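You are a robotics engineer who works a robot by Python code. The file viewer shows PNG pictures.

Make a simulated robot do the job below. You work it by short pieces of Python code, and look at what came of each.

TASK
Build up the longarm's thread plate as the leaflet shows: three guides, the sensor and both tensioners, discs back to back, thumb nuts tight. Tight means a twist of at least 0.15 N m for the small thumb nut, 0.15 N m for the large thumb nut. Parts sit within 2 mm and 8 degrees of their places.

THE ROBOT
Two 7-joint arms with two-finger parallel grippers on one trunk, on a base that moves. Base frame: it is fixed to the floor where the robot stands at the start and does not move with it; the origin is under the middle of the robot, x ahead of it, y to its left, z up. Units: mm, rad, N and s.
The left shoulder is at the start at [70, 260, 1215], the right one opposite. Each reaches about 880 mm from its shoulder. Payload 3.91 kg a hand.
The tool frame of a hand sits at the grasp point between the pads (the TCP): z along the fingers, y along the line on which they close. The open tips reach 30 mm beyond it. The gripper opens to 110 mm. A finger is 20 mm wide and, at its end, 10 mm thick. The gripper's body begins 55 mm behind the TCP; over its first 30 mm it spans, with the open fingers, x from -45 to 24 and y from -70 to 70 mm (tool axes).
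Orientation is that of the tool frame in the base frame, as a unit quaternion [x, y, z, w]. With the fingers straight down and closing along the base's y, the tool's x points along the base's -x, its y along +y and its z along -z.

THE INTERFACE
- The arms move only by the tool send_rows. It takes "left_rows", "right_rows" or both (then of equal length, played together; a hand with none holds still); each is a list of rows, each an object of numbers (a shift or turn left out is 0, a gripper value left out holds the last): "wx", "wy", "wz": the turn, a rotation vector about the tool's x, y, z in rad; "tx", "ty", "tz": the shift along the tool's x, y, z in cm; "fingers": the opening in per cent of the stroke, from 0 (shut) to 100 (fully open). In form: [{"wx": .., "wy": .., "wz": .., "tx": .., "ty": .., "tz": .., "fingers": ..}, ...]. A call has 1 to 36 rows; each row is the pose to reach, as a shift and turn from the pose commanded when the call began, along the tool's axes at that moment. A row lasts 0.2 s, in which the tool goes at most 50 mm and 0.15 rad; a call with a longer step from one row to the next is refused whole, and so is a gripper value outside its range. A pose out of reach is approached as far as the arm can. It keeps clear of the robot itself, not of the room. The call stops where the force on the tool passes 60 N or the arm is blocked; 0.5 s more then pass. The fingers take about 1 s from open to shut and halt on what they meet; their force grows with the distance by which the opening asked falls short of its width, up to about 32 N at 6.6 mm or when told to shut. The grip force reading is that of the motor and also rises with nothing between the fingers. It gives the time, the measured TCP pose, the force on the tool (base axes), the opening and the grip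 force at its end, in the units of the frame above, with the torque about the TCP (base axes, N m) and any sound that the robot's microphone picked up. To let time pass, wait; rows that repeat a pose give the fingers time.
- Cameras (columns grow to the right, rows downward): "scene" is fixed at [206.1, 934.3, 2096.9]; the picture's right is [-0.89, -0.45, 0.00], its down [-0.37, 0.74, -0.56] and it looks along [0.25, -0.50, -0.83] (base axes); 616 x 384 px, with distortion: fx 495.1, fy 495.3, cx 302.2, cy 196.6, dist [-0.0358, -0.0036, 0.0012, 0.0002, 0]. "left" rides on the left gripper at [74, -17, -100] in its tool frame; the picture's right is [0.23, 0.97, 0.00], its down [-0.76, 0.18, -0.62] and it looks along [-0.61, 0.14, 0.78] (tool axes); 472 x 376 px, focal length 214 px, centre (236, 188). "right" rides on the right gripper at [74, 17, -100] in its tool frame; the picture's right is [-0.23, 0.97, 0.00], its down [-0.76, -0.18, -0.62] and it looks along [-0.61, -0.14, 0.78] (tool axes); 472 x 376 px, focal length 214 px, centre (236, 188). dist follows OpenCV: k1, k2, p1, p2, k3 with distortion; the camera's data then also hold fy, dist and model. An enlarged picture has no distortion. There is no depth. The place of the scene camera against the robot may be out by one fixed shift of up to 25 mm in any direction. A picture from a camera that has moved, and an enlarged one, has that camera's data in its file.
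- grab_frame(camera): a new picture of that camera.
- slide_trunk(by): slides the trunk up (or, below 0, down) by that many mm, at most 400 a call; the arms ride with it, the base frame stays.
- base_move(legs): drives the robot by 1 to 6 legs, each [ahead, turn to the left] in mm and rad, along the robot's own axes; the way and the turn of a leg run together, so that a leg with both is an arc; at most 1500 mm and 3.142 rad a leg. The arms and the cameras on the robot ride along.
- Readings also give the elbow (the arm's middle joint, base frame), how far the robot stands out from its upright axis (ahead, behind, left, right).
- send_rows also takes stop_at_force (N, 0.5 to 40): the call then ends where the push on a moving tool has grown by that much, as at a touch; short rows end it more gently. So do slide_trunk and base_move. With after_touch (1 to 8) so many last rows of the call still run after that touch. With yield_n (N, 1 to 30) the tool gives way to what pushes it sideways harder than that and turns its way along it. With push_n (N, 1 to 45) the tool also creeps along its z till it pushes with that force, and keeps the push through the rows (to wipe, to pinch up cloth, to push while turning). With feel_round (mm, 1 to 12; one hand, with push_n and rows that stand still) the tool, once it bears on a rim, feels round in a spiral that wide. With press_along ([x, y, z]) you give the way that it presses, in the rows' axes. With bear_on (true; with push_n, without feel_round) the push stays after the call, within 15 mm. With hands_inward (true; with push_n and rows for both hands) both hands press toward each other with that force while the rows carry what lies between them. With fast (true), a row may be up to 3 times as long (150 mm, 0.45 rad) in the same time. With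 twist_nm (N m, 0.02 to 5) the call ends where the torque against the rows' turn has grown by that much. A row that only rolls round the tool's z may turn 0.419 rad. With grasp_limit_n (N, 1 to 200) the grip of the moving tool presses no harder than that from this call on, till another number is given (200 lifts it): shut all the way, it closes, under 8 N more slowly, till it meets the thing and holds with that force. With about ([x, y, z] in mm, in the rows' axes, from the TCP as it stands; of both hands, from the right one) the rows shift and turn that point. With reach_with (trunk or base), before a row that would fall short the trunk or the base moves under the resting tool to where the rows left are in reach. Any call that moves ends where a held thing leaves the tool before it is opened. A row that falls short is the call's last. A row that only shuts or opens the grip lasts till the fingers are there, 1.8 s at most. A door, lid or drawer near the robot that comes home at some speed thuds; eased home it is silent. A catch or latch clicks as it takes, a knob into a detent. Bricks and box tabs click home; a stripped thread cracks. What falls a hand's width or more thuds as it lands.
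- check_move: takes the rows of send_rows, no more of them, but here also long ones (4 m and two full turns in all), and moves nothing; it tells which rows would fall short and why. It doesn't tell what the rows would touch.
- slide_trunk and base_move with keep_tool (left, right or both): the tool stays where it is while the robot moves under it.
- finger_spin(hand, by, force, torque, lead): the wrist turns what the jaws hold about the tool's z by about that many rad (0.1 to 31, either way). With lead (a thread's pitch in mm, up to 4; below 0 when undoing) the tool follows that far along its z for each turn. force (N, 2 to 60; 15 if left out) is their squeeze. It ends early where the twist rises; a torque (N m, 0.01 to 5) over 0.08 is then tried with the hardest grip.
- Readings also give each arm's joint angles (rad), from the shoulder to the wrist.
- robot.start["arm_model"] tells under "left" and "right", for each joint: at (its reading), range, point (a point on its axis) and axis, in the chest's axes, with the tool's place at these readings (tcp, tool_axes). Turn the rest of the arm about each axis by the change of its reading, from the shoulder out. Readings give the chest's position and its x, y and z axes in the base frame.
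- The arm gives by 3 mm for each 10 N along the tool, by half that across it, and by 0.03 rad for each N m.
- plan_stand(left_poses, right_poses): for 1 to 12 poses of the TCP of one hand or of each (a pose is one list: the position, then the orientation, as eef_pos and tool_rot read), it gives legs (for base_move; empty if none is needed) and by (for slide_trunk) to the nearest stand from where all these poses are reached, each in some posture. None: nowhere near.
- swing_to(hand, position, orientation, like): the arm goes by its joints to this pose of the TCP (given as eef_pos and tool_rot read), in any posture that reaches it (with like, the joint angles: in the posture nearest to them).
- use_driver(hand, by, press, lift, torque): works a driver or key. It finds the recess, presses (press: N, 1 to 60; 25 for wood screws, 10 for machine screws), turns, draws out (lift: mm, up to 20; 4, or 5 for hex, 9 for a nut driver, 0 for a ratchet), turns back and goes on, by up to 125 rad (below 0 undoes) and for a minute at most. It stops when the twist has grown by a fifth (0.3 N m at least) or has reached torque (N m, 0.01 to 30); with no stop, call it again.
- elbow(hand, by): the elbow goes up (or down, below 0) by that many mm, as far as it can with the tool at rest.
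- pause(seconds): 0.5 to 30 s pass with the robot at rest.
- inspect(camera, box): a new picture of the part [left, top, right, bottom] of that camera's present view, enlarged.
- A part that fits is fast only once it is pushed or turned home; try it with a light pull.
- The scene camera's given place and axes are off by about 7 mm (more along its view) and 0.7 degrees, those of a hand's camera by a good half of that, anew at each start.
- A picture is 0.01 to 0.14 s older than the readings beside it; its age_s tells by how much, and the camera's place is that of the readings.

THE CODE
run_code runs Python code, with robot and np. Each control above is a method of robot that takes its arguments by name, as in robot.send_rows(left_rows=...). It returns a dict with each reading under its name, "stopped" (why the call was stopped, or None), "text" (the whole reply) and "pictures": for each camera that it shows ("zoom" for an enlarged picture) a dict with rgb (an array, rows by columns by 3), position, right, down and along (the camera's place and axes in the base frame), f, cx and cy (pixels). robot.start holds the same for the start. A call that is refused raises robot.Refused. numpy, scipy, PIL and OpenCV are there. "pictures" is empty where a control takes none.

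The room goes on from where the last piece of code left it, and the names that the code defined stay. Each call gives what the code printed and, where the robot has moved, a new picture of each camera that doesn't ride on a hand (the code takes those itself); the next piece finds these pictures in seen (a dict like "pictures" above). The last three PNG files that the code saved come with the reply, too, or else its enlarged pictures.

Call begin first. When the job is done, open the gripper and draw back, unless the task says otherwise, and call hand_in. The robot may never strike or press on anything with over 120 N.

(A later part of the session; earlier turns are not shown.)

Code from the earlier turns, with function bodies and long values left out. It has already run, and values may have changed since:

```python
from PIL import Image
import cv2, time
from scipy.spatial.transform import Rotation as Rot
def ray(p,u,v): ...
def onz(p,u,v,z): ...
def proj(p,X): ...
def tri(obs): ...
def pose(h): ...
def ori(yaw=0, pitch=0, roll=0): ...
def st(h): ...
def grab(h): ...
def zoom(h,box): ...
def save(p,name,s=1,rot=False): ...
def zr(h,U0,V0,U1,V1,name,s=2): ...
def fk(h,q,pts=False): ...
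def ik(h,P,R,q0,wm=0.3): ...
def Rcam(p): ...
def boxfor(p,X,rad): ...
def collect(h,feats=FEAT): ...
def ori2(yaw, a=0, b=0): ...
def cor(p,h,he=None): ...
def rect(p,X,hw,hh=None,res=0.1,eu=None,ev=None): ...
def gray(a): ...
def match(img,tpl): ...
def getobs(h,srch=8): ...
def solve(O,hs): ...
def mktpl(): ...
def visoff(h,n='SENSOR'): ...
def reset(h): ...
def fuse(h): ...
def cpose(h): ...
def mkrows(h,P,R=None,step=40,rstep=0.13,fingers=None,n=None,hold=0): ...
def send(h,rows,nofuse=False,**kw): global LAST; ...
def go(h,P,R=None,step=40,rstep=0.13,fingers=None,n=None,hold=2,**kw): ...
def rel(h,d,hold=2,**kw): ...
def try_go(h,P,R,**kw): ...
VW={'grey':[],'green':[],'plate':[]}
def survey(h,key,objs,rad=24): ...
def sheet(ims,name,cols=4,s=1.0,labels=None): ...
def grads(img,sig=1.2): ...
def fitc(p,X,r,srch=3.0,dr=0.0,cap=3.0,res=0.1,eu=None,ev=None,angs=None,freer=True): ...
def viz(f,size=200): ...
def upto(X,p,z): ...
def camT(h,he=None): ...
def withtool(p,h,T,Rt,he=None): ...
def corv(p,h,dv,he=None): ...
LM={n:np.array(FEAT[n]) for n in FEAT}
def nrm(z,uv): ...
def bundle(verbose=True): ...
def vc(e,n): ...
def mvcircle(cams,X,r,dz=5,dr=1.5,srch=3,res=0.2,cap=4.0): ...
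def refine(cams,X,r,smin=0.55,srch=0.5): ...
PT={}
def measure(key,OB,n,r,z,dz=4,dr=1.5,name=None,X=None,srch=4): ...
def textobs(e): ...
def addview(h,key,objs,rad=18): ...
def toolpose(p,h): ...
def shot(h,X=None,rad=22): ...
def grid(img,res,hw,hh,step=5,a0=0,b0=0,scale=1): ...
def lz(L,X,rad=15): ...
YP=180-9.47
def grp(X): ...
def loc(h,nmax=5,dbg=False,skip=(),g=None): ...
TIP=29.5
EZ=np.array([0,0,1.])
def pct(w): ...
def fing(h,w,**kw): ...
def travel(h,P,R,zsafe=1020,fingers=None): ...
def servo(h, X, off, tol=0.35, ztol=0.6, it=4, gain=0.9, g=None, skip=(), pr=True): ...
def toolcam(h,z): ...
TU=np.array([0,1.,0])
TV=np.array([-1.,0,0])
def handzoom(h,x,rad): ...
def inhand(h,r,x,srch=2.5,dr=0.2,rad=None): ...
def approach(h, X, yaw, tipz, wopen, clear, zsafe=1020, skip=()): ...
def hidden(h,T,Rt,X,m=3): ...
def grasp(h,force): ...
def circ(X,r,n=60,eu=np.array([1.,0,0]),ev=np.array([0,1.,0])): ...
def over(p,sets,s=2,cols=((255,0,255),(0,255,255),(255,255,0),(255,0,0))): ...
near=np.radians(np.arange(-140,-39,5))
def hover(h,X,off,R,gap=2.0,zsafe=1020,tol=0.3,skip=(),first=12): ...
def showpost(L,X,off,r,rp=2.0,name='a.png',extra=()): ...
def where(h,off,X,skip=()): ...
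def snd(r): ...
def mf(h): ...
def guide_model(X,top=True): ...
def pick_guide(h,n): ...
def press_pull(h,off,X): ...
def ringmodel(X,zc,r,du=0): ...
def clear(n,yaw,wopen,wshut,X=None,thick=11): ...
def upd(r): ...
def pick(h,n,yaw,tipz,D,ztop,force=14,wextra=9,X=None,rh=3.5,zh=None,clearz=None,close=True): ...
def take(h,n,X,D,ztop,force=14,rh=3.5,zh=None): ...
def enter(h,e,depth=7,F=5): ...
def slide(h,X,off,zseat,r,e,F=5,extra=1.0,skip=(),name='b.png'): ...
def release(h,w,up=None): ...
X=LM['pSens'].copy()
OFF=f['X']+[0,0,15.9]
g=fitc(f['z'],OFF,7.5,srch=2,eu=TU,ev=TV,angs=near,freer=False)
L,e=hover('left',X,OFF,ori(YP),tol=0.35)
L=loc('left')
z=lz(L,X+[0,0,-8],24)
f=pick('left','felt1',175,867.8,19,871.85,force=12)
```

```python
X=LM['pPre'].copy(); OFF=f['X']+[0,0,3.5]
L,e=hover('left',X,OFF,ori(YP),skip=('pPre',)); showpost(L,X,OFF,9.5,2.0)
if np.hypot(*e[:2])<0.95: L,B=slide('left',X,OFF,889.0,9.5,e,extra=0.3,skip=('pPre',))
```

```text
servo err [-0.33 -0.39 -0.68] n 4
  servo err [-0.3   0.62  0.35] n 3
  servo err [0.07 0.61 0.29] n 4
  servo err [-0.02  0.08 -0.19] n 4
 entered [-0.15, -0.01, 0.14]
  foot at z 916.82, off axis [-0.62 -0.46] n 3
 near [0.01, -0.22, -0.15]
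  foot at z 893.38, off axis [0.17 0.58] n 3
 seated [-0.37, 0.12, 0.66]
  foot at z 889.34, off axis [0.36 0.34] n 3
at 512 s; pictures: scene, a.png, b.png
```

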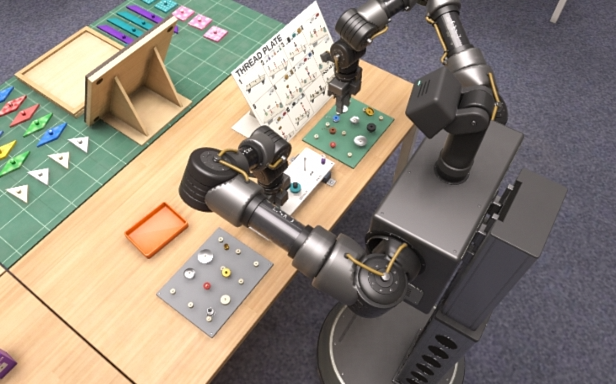

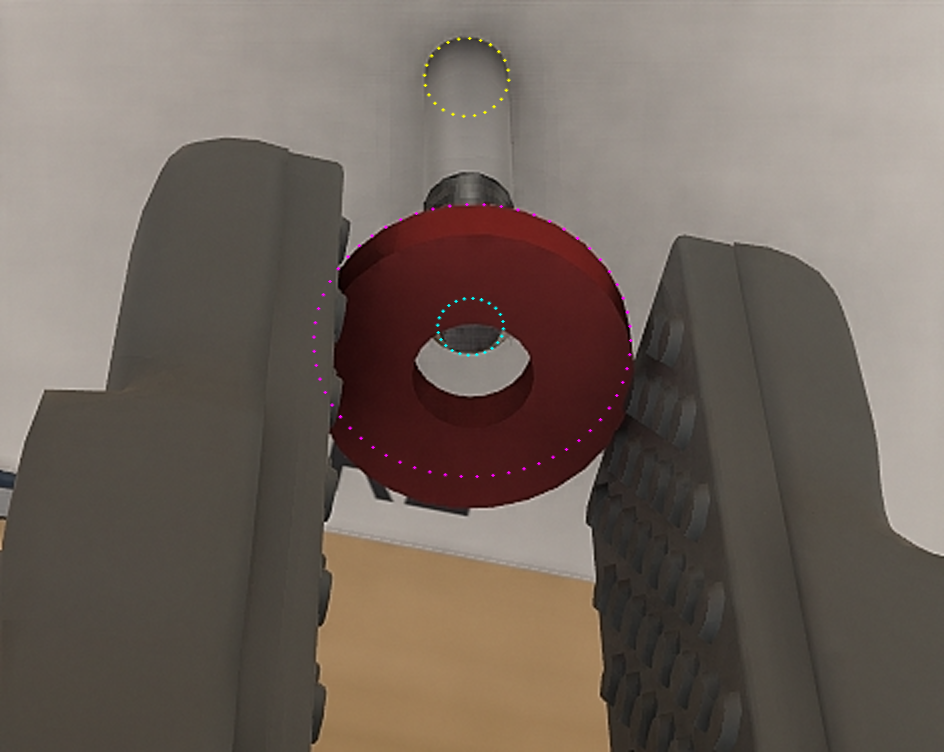

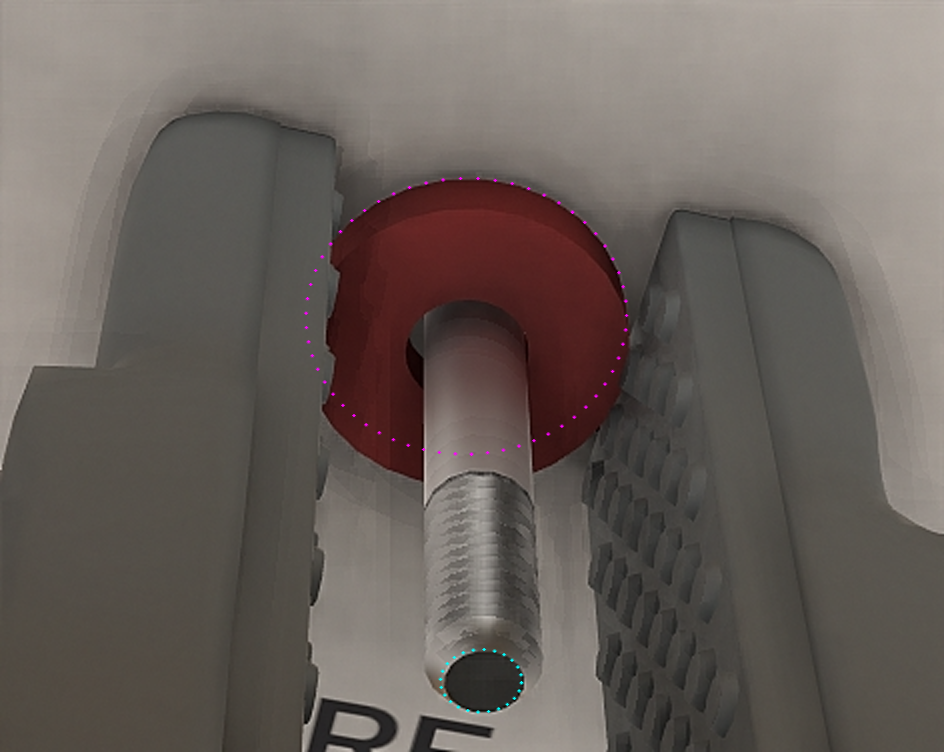

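```python
release('left',29)
f=pick('left','sLow',235,863.8,31,867.5,force=14,zh=870.0)
```

```text
servo err [ 1.27 -1.31 -1.87] n 3
  servo err [ 0.86 -0.35  0.13] n 3
  servo err [0.38 0.58 0.15] n 3
  servo err [-0.7  -0.63 -0.16] n 2
  servo err [ 0.09 -0.22 -0.01] n 2
left pos [739.9 577.1 893.4] zaxis [0.004, 0.002, -1.0] yaw -125.1 F [-0.1, -0.6, 0.4] T [0.02, -0.01, 0.0] w 40.2 gf 0.0 t 522.9
expected [-0.11  0.22 23.31]
  in hand r=3.50: at [-0.13  0.2  23.31] fit r 3.56 score 0.82 by size [ 1.08 -0.12 21.35]
left pos [740.2 578.2 892.9] zaxis [0.002, 0.001, -1.0] yaw -125.0 F [0.5, -0.1, -0.4] T [0.0, -0.01, 0.01] w 28.5 gf 12.3 t 524.8
  in hand r=3.50: at [-1.08  0.36 23.63] fit r 3.61 score 0.98 by size [ 1.22 -0.24 19.93]
left pos [740.5 577.1 932.4] zaxis [0.002, 0.001, -1.0] yaw -125.0 F [-1.0, -0.6, 0.1] T [0.05, -0.03, -0.01] w 28.5 gf 12.2 t 527.6
  in hand r=3.50: at [-1.05  0.37 23.63] fit r 3.60 score 1.00 by size [ 1.11 -0.19 20.16]
at 528 s; pictures: scene, a.png
```

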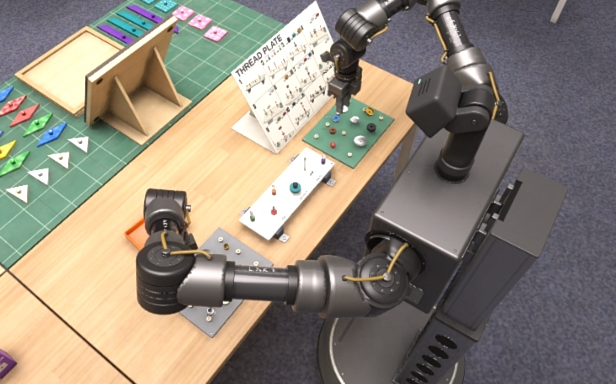

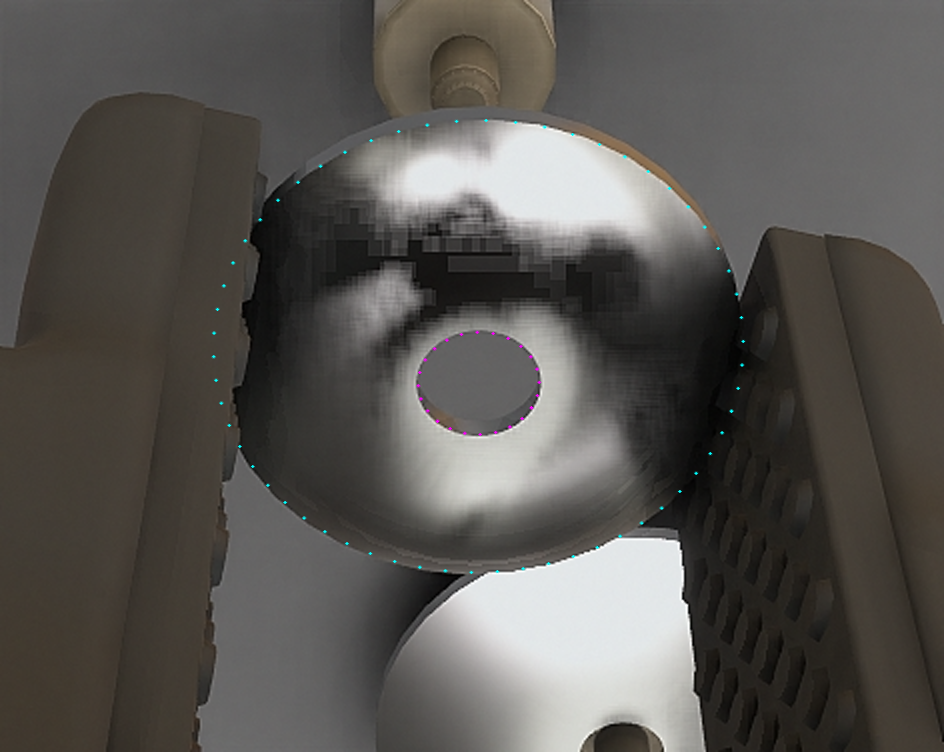

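```python
X=LM['pPre'].copy(); OFF=f['X']+[0,0,1.6]
L,e=hover('left',X,OFF,ori(YP),skip=('pPre',)); showpost(L,X,OFF,3.5,2.0)
if np.hypot(*e[:2])<0.95: L,B=slide('left',X,OFF,888.9+TIP-OFF[2],15.5,e,extra=0.2,skip=('pPre',))
```

```text
servo err [-0.28 -0.19  0.31] n 4
  servo err [-0.34 -0.06 -0.44] n 4
  servo err [-0.07 -0.65  0.02] n 3
  servo err [-0.63  0.34  0.23] n 3
  servo err [0.45 0.13 0.3 ] n 3
 entered [0.08, 0.23, -0.25]
  foot at z 917.23, off axis [-0.35  0.06] n 3
STOPPED: stopped in row 6 (left hand): the force on the tool changed by as much as was asked; the commanded pose now lies on the row's line, as far along as the tool got
 near [-0.2, 0.7, -0.8]
  foot at z 907.30, off axis [ 0.02 -0.43] n 3
at 539 s; pictures: scene, a.png, b.png
```

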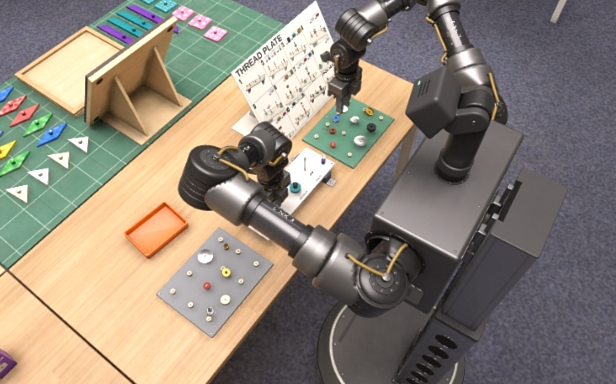

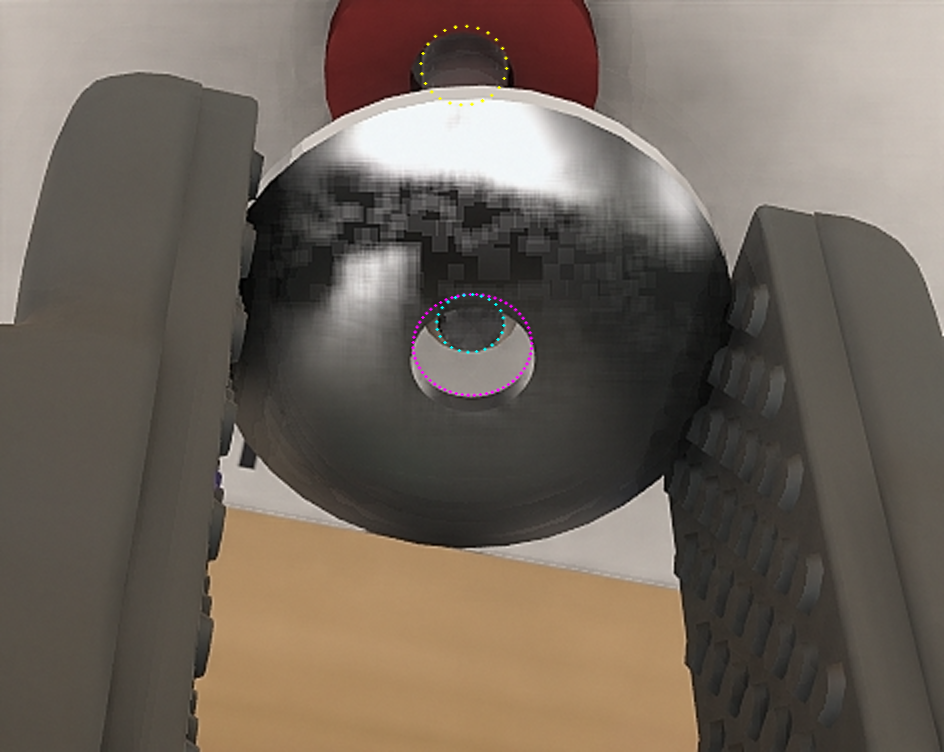

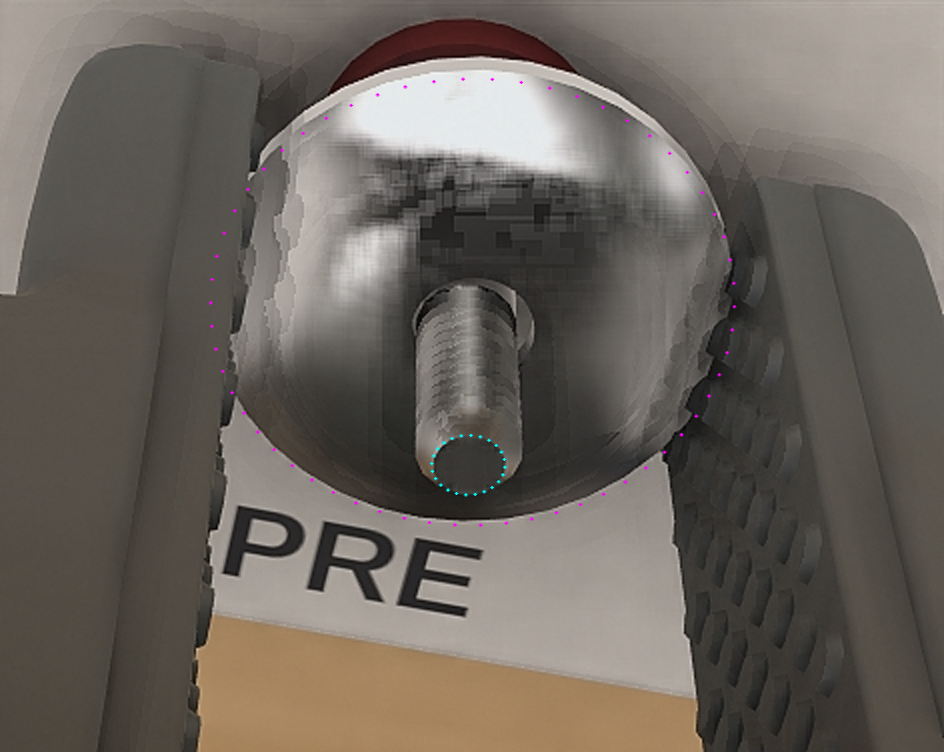

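```python
def down(h,X,off,zseat,r,F=5,extra=0.2,skip=(),tries=4,name='b.png'):
    L,B=where(h,off,X,skip)
    for i in range(tries):
        dz=zseat-B[2]; d=X-B
        if dz>-0.6: break
        rel(h,[d[0],d[1],0.8],n=1,hold=1,nofuse=True)
        if dz<-5:
            rr=rel(h,[0,0,dz+3-0.8],step=2,hold=2,stop_at_force=F,nofuse=True); print(' near',mf(h)); L,B=where(h,off,X,skip)
            if rr['stopped']: continue
            rr=rel(h,[0,0,zseat-B[2]-extra],step=0.8,hold=3,stop_at_force=F,nofuse=True)
        else: rr=rel(h,[0,0,dz-0.8-extra],step=0.8,hold=3,stop_at_force=F,nofuse=True)
        print(' seated',mf(h)); L,B=where(h,off,X,skip)
        if not rr['stopped']: break
    z=lz(L,B+[0,0,6],max(18,r+6)); Image.fromarray(over(z,[circ(B,r),circ(X,2,24)])).save(name)
    return L,B
L,B=down('left',X,OFF,888.9+TIP-OFF[2],15.5,skip=('pPre',))
```

```text
foot at z 907.30, off axis [ 0.02 -0.43] n 3
 near [0.29, -0.03, -0.83]
  foot at z 895.82, off axis [-0.27  0.41] n 3
 seated [-0.01, -0.29, -0.22]
  foot at z 893.62, off axis [-0.08  0.11] n 3
at 543 s; pictures: scene, b.png
```

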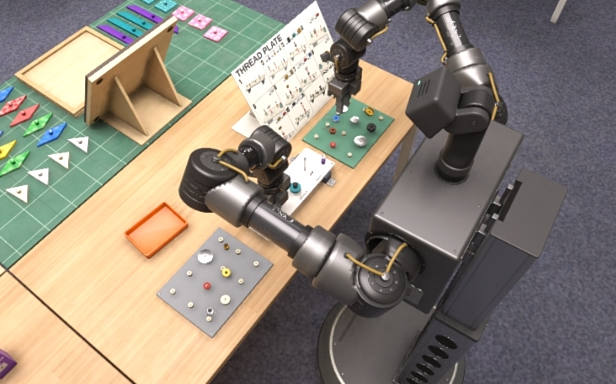

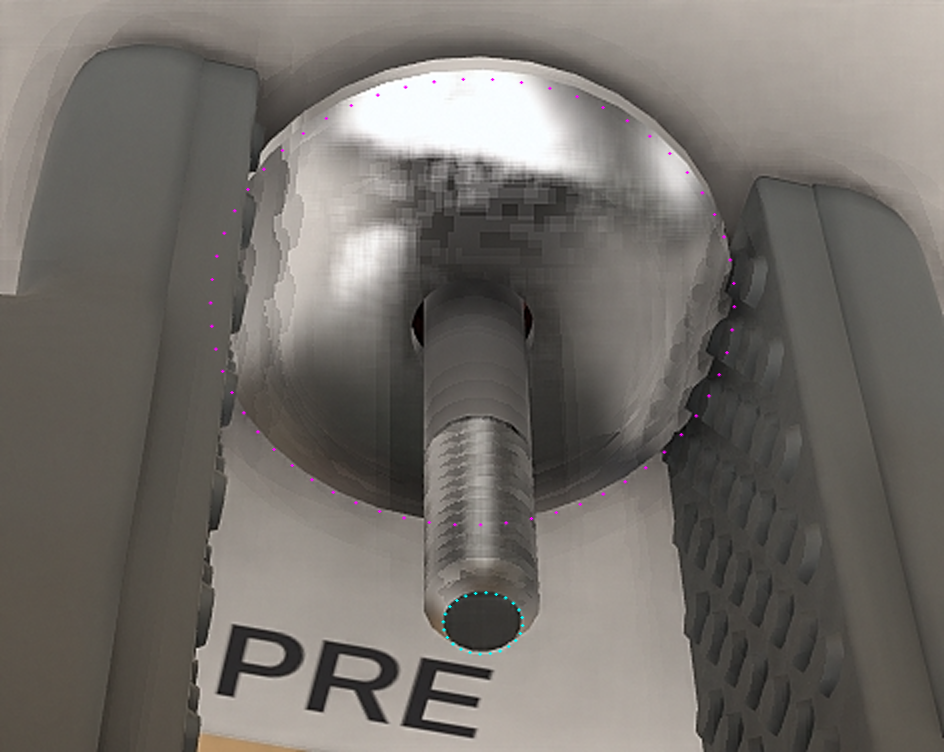

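```python
release('left',41,990)
L=loc('left'); z=lz(L,[X[0],X[1],900],24); Image.fromarray(over(z,[circ([X[0],X[1],893.55],3.5,24),circ([X[0],X[1],891.1],15.5)])).save('b.png')
travel('left',[690,470,1030],ori(165))
f=pick('right','sUp',195,868.3,31,872.4,force=14,zh=870.0)
```

```text
servo err [-1.71 -0.14  0.9 ] n 5
  servo err [-0.18 -0.48 -0.19] n 5
  servo err [-0.81 -0.61 -0.41] n 5
  servo err [-0.02 -0.29 -0.13] n 5
right pos [ 558.  -125.   897.8] zaxis [0.004, -0.001, -1.0] yaw -164.7 F [0.2, -0.6, 0.0] T [-0.01, 0.02, -0.01] w 39.9 gf 0.1 t 554.5
expected [-0.09  0.28 27.93]
  in hand r=3.50: at [-0.04  0.35 27.93] fit r 3.60 score 0.80 by size [ 2.07  0.91 24.3 ]
right pos [ 558.4 -125.4  897.5] zaxis [0.004, -0.001, -1.0] yaw -164.7 F [-0.1, 0.9, -0.1] T [-0.01, 0.0, 0.01] w 28.1 gf 12.2 t 556.3
  in hand r=3.50: at [-0.29 -0.12 27.65] fit r 3.61 score 0.80 by size [ 1.96  0.49 23.83]
right pos [ 559.1 -125.8  937.8] zaxis [0.004, -0.001, -1.0] yaw -164.7 F [0.5, -0.1, -0.6] T [0.02, 0.02, 0.02] w 28.1 gf 12.1 t 559.0
  in hand r=3.50: at [-0.27 -0.13 27.65] fit r 3.60 score 0.99 by size [ 1.85  0.45 24.03]
at 559 s; pictures: scene, b.png, a.png
```

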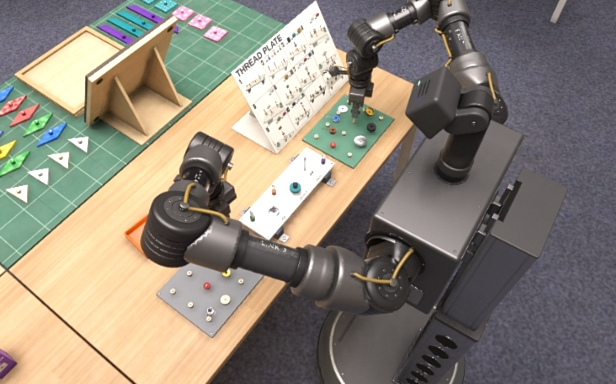

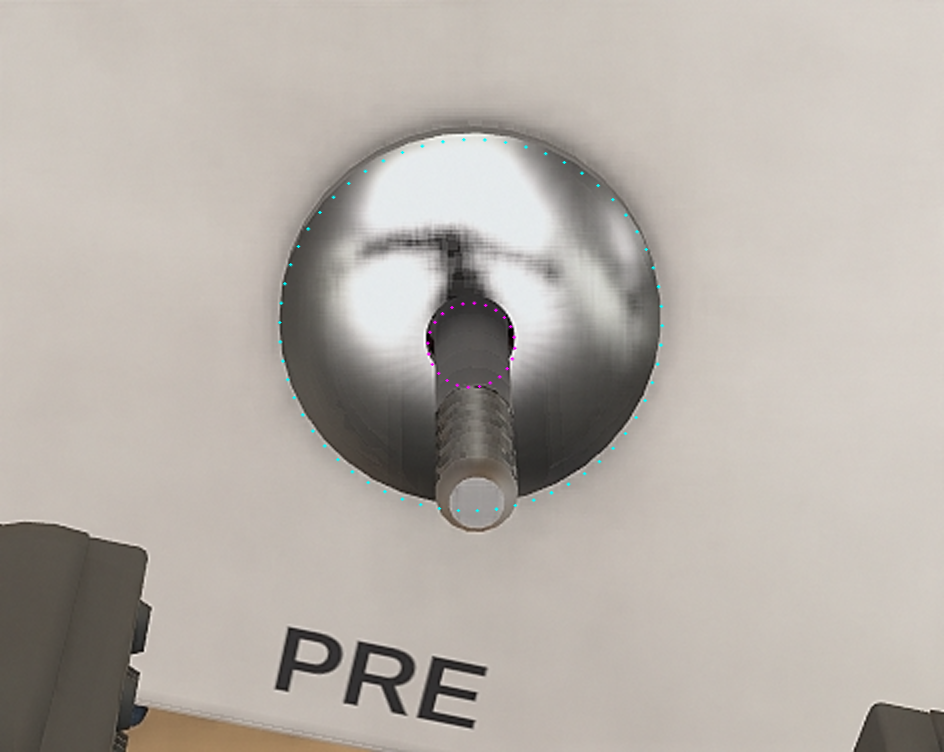

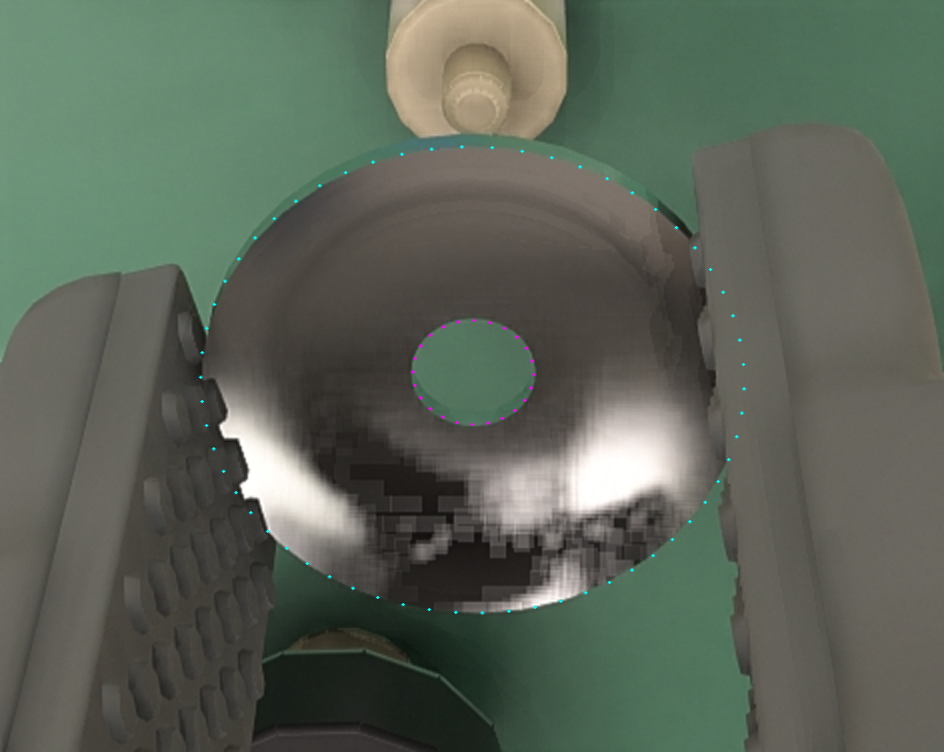

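```python
travel('left',[680,590,1030],ori(165))
def place(h,X,off,zseat,r,yaw=None,skip=(),extra=1.0,zsafe=1020):
    L,e=hover(h,X,off,ori(YP if yaw is None else yaw),skip=skip,zsafe=zsafe); showpost(L,X,off,3.5,2.0)
    if np.hypot(*e[:2])>0.95: print('not lined up'); return L,None
    rr=enter(h,e,7,5); print(' entered',mf(h))
    if rr['stopped']: 
        L,B=where(h,off,X,skip); showpost(L,X,off,r,2.0,'b.png'); return L,B
    return down(h,X,off,zseat,r,extra=extra,skip=skip)
OFF=f['X']+[0,0,1.6]
L,B=place('right',X,OFF,893.5,15.5,skip=('pPre',),extra=0.6)
```

```text
servo err [-0.62 -0.5  -0.6 ] n 3
  servo err [-0.13 -0.09 -0.56] n 3
  servo err [ 0.61 -0.03  0.13] n 2
  servo err [-0.11  0.72  0.34] n 2
  servo err [ 0.18 -0.45 -0.66] n 2
 entered [0.06, 0.17, 0.12]
  foot at z 917.36, off axis [0.17 0.28] n 2
 near [0.57, 0.46, 0.11]
  foot at z 896.30, off axis [-0.45 -0.51] n 2
 seated [0.25, -0.26, 2.1]
  foot at z 893.21, off axis [-0.42 -0.36] n 2
at 576 s; pictures: scene, a.png, b.png
```

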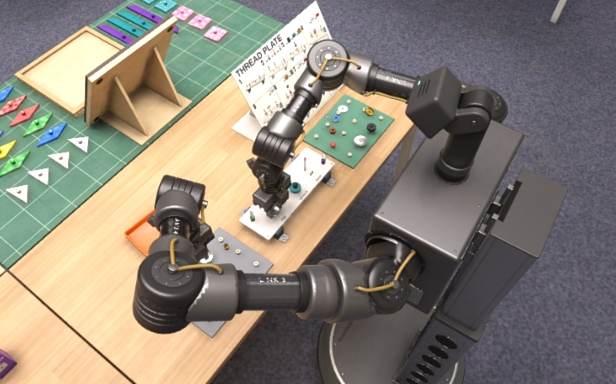

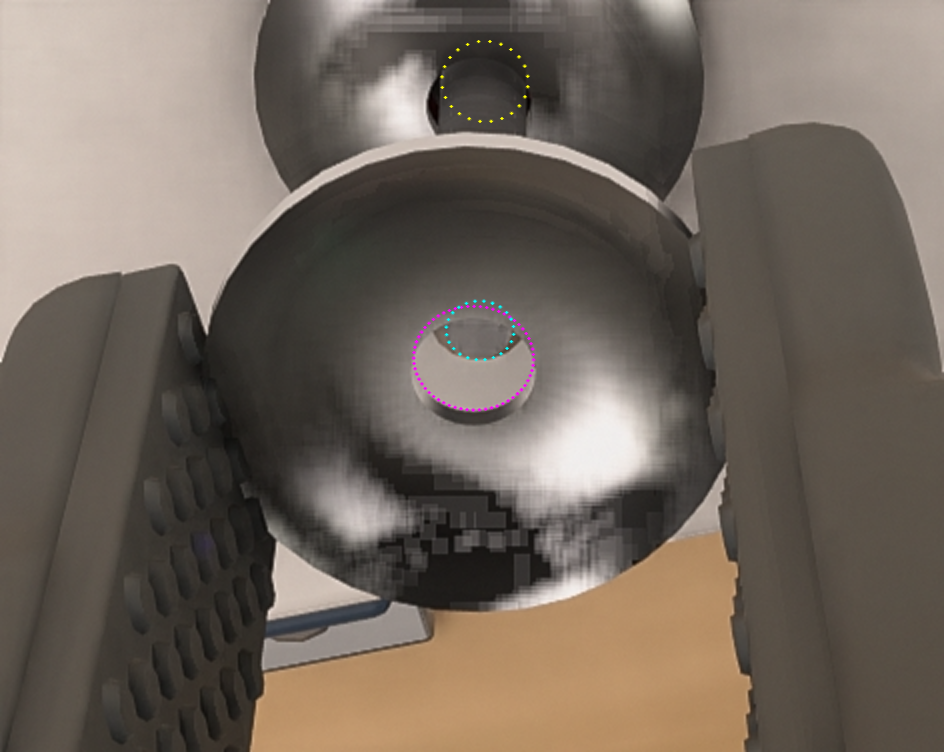

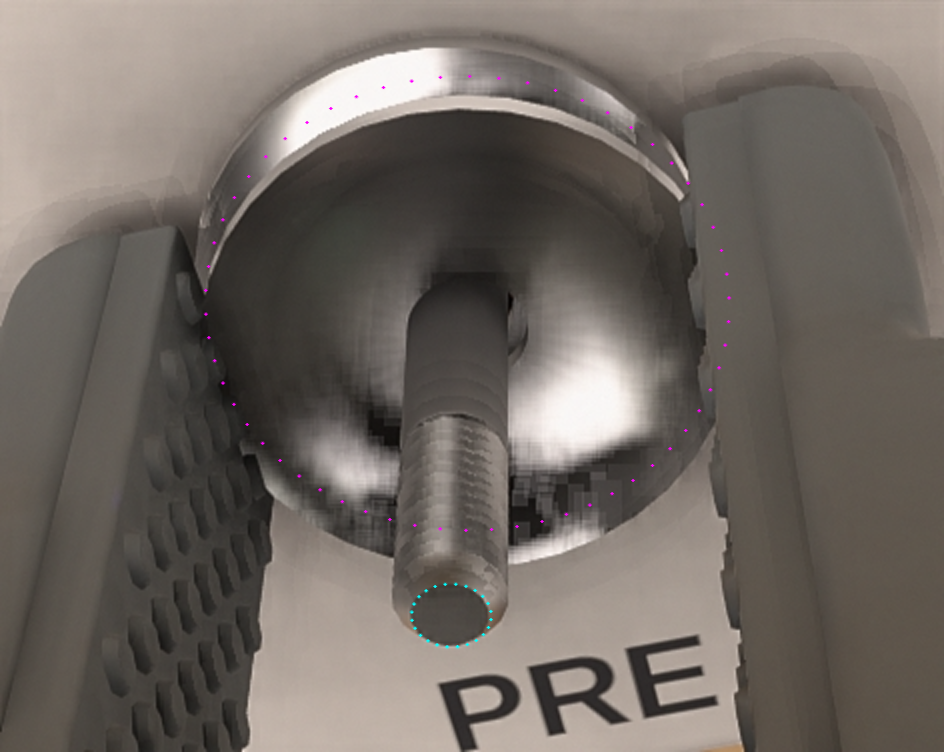

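```python
release('right',41); travel('right',[570,-40,1030],ori(YP))
f=pick('left','bspring',162,863.5,13,874.3,force=12,rh=5.65,close=False)
```

```text
servo err [ 0.9  -0.87 -0.69] n 4
  servo err [-0.09 -0.97  0.12] n 4
  servo err [0.15 0.65 0.35] n 3
  servo err [-0.72 -1.05 -0.99] n 3
  servo err [ 0.03 -0.43 -0.11] n 3
left pos [693.  463.7 893.5] zaxis [0.0, 0.002, -1.0] yaw 162.2 F [-0.5, 0.3, 0.9] T [-0.01, -0.01, 0.01] w 22.3 gf 0.0 t 589.4
expected [ 0.17  0.39 18.81]
  in hand r=5.65: at [ 0.2   0.32 18.81] fit r 5.64 score 0.82 by size [ 0.04  0.37 19.08]
at 589 s; pictures: scene, a.png
```

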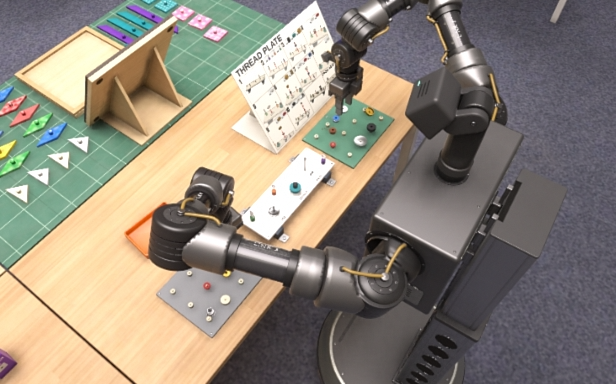

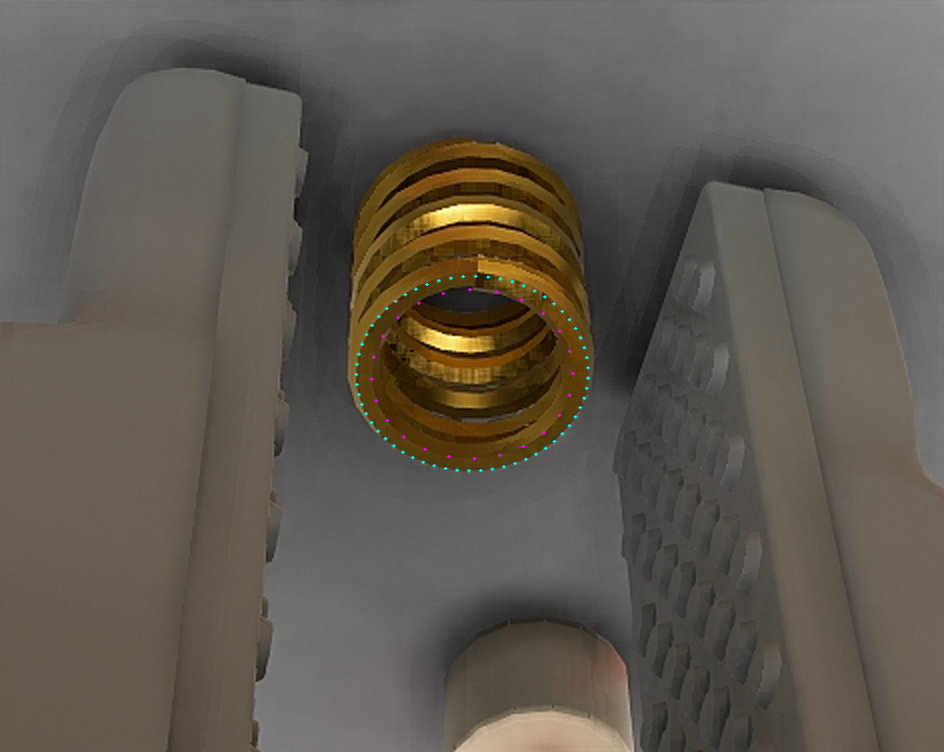

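```python
f=take('left','bspring',PT['bspring'][0],13.6,874.3,12,rh=5.65); Image.open('a.png').save('c.png')
if f and f['s']>0.6 and np.hypot(*f['X'][:2])<1.5:
    OFF=f['X']+[0,0,16.0]
    L,B=place('left',X,OFF,894.9,6.8,skip=('pPre',),extra=0.8)
```

```text
left pos [691.8 463.6 892.7] zaxis [0.0, 0.002, -1.0] yaw 162.2 F [0.4, -0.4, -0.3] T [0.02, 0.03, 0.01] w 13.0 gf 9.7 t 591.4
  in hand r=5.65: at [ 0.05  0.23 18.44] fit r 5.63 score 0.86 by size [-0.23  0.3  18.88]
left pos [693.4 462.7 931.4] zaxis [0.002, -0.0, -1.0] yaw 162.2 F [0.8, 0.1, -0.7] T [-0.01, 0.02, 0.01] w 13.0 gf 9.6 t 594.9
  in hand r=5.65: at [ 0.08  0.23 18.44] fit r 5.65 score 0.91 by size [ 0.1   0.22 18.42]
  servo err [ 0.17 -1.12 -0.36] n 4
  servo err [ 0.47 -0.25 -0.38] n 4
  servo err [-0.8   0.49  0.87] n 4
  servo err [ 0.54  0.28 -1.16] n 4
  servo err [0.11 0.31 0.69] n 3
 entered [-0.22, -0.1, 0.12]
  foot at z 919.64, off axis [ 0.19 -0.65] n 4
 near [0.09, 0.07, -0.06]
  foot at z 896.34, off axis [-0.2   0.04] n 3
 seated [0.11, -0.14, 0.31]
  foot at z 894.58, off axis [-0.56  0.24] n 3
at 614 s; pictures: scene, c.png, a.png, b.png
```

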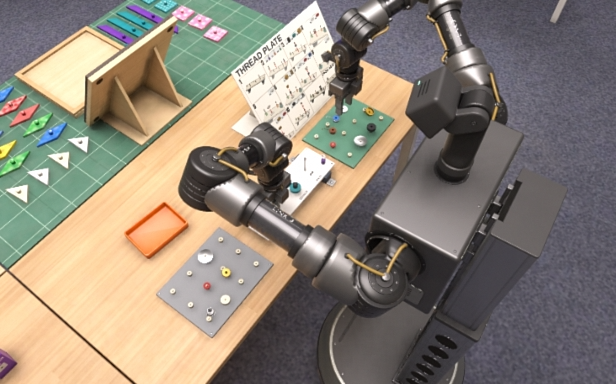

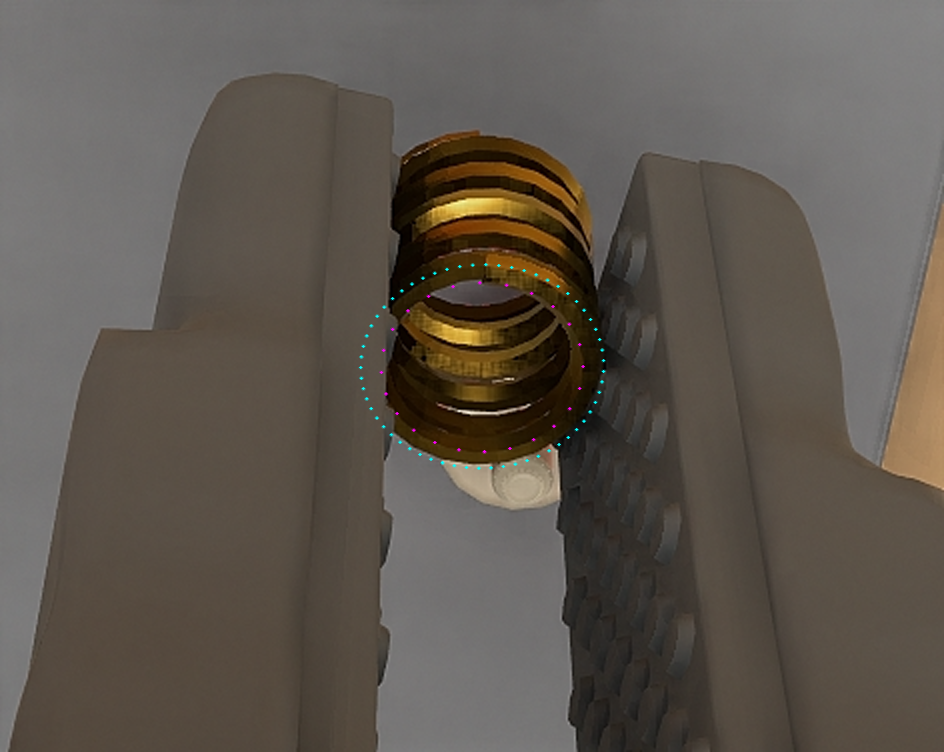

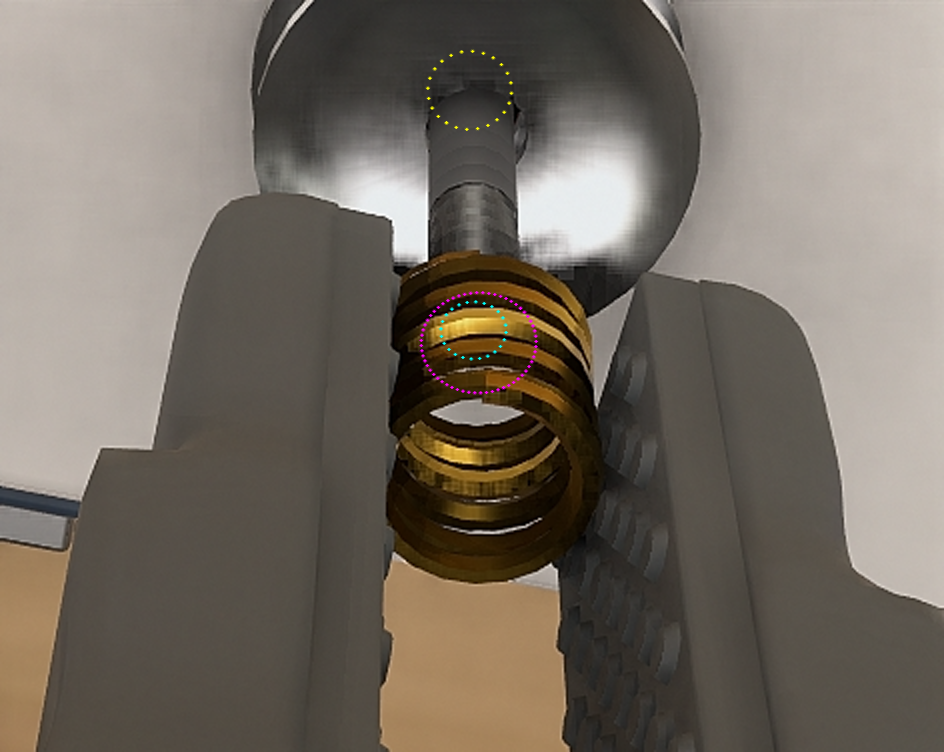

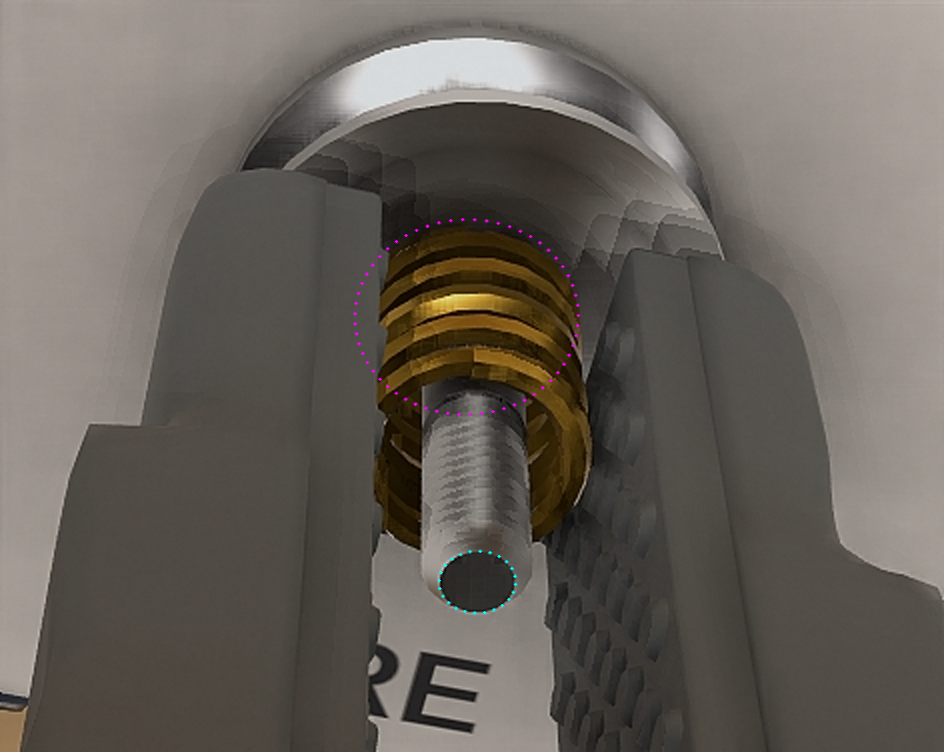

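```python
rel('left',[0.6,-0.2,0],n=1,nofuse=True); L,B=where('left',OFF,X,('pPre',))
release('left',24,990)
L=loc('left'); z=lz(L,[X[0],X[1],905],24); Image.fromarray(over(z,[circ([X[0],X[1],910.6],5.65,24),circ([X[0],X[1],897.3],15.5)])).save('b.png')
from scipy.optimize import differential_evolution, minimize
def frame(n):
    n=np.array(n,float); n/=np.linalg.norm(n); u=np.cross([0,1.,0],n); u/=np.linalg.norm(u); return u,np.cross(n,u),n
def prep(cams,sig=1.5): return [(c,)+grads(np.asarray(c['rgb']).astype(np.uint8),sig) for c in cams]
def escore(pre,rings,cap=3.0):
    s=0;k=0
    for c,gx,gy in pre:
        for P in rings:
            uv=proj(c,P)-0.5; t=np.roll(uv,-1,0)-np.roll(uv,1,0); t/=np.linalg.norm(t,axis=1)[:,None]+1e-9
            m=uv.astype(np.float32)[None]; a=cv2.remap(gx,m[...,0],m[...,1],cv2.INTER_LINEAR)[0]; b=cv2.remap(gy,m[...,0],m[...,1],cv2.INTER_LINEAR)[0]
            g=np.sqrt(((a*t[:,1:2]-b*t[:,0:1])**2).mean(1)); s+=np.tanh(g/cap).mean(); k+=1
    return s/k
def tilted(x,spec):
    u,v,n=frame([x[3],x[4],1]); return [circ(np.array(x[:3])+n*dz,r,48,u,v) for r,dz in spec]
def fit_tilt(cams,X0,specf,extra,rng=5,tmax=0.9,seed=0):
    pre=prep(cams,2.5); b=[(X0[i]-rng,X0[i]+rng) for i in range(3)]+[(-tmax,tmax)]*2+extra
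    s=differential_evolution(lambda x:-escore(pre,tilted(x,specf(x)),2.0),b,popsize=12,maxiter=70,seed=seed,tol=1e-3,polish=False)
    pre=prep(cams,1.0); s=minimize(lambda x:-escore(pre,tilted(x,specf(x)),4.0),s.x,method='Nelder-Mead',options=dict(initial_simplex=np.vstack([s.x,s.x+np.diag([.2,.2,.2,.02,.02]+[.1]*len(extra))]),maxiter=600))
    x=s.x; print(x,'score',-s.fun,'tilt %.1f deg toward %.1f'%(np.degrees(np.arctan(np.hypot(x[3],x[4]))),np.degrees(np.arctan2(x[4],x[3])))); return x
t0=time.time()
cams=[vc(e,'bnut') for e in VW['grey'] if 'bnut' in e['z']]
spec=lambda x:[(x[5],0),(x[6],0)]
xn=fit_tilt(cams,[647,534,874],spec,[(2.7,3.6),(10,12)]); print(time.time()-t0)
sheet([over(c,tilted(xn,spec(xn)),1) for c in cams],'a.png',4,0.9)
```

```text
foot at z 894.56, off axis [-0.33  0.1 ] n 3
[649.08 534.13 874.08  -0.37   0.2    3.3   11.35] score 0.9589998346451747 tilt 22.6 deg toward 151.4
7.046155214309692
at 617 s; pictures: scene, b.png, a.png
```

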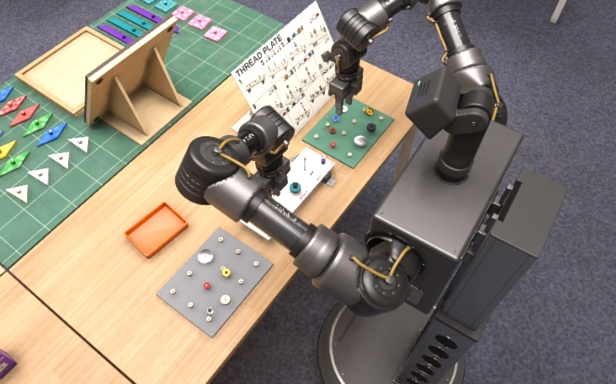

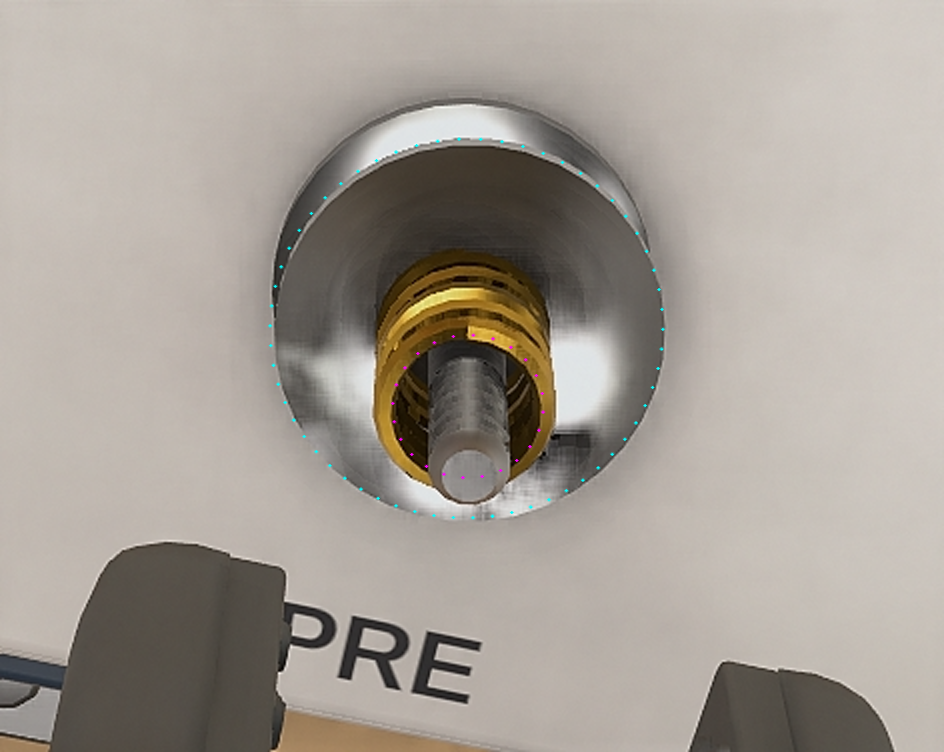

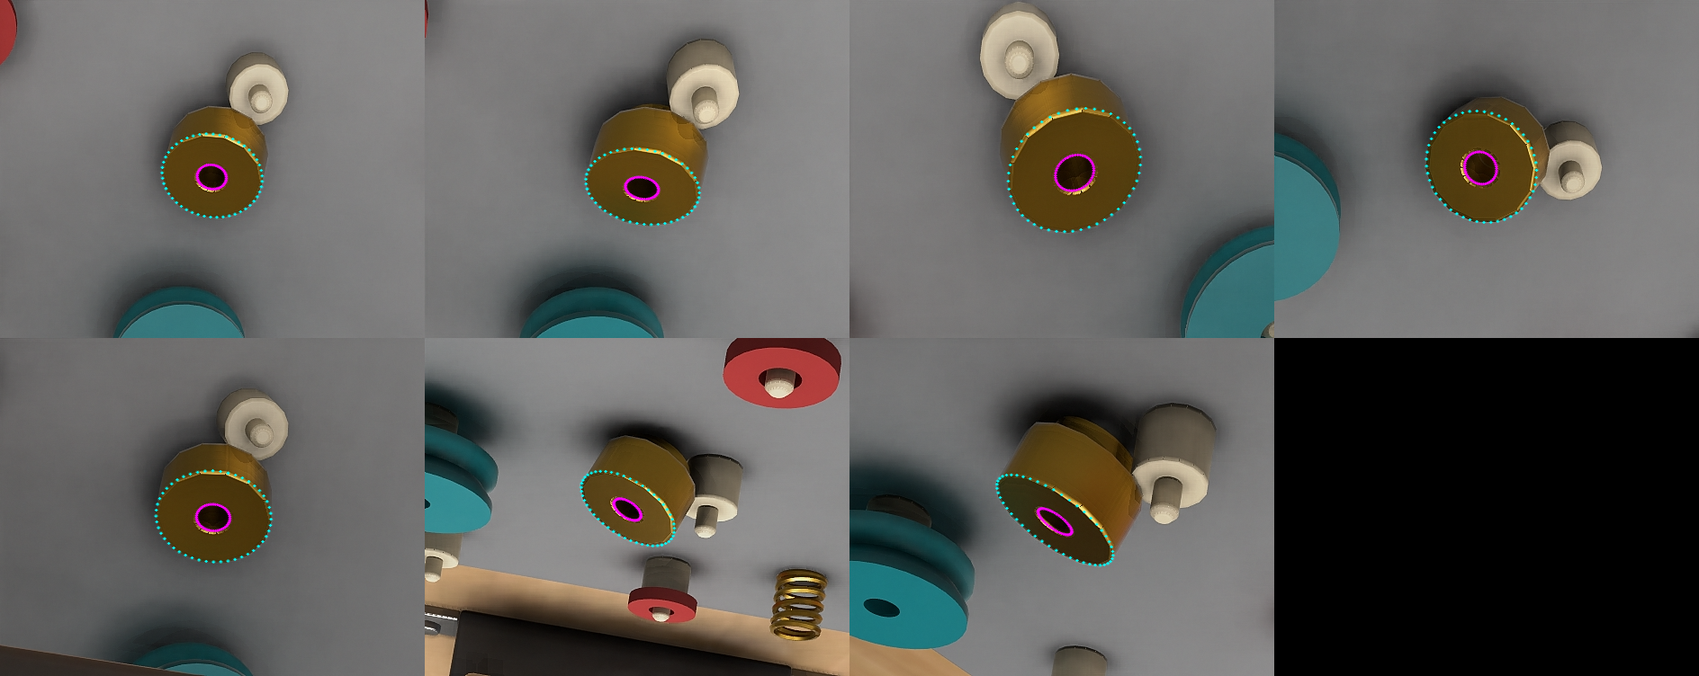

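```python
def tiltR(x,yaw=None):
    n=np.array([x[3],x[4],1.]); n/=np.linalg.norm(n); az=np.degrees(np.arctan2(n[1],n[0])) if yaw is None else yaw
    ax=np.cross(EZ,n); return Rot.from_rotvec(ax/np.linalg.norm(ax)*np.arccos(n[2]))*ori(az),n
Rn_,nn=tiltR(xn); C=np.array(xn[:3]); print(Rn_.as_matrix())
def approach_tilt(h,C,R,n,depth,wopen,back=25):
    Xt=C-n*depth; travel(h,Xt+n*back+n*TIP,R,1020,fingers=pct(wopen))
    L,e=servo(h,Xt+n*back,[0,0,TIP],tol=0.6,ztol=1,it=2)
    r=rel(h,e-n*back,step=4,stop_at_force=4)
    if r['stopped']: st(h); return None
    L,e=servo(h,Xt,[0,0,TIP],tol=0.4,ztol=0.5,it=4); st(h); return L
L=approach_tilt('left',C,Rn_,nn,8.5,33)
x=L['R'].T@(C-L['T']); print('expected',x)
def handtilt(h,x,r1,r2,z=None,rad=18):
    z=z or handzoom(h,x,rad)
    def rings(v):
        u,w,n=frame([v[2],v[3],1]); c=np.array([v[0],v[1],x[2]]); return [circ(c,r1,48,u,w),circ(c,r2*v[4],48,u,w)]
    pre=prep([z],2.0); s=differential_evolution(lambda v:-escore(pre,rings(v),2.5),[(x[0]-2,x[0]+2),(x[1]-1,x[1]+1),(-.25,.25),(-.1,.1),(.985,1.015)],popsize=12,maxiter=50,seed=1,polish=False)
    v=s.x; print('  in hand',v[:2],'tilt x,y deg',np.degrees(v[2:4]),'scale %.3f score %.2f'%(v[4],-s.fun)); return v,z,rings(v)
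v,z,rg_=handtilt('left',x,3.3,11.35); Image.fromarray(over(z,rg_)).save('a.png')
```

```text
[[ 0.81 -0.48  0.34]
 [-0.44 -0.88 -0.18]
 [ 0.39  0.   -0.92]]
  servo err [ 0.79  0.55 -0.42] n 5
  servo err [-0.23 -0.4  -0.4 ] n 5
  servo err [-0.39 -0.69  0.27] n 5
  servo err [ 0.41 -0.39 -0.66] n 5
  servo err [ 0.39 -0.35 -0.6 ] n 5
  servo err [-0.21  0.58 -0.41] n 5
  servo err [ 0.19 -0.46 -0.26] n 5
left pos [641.5 538.3 893.7] zaxis [0.34, -0.181, -0.923] yaw 151.5 F [0.3, -0.2, -0.3] T [-0.02, 0.0, 0.01] w 33.1 gf 0.2 t 627.5
expected [ 0.27  0.29 21.39]
  in hand [0.25 0.3 ] tilt x,y deg [0.05 0.2 ] scale 1.000 score 0.95
at 628 s; pictures: scene, a.png
```

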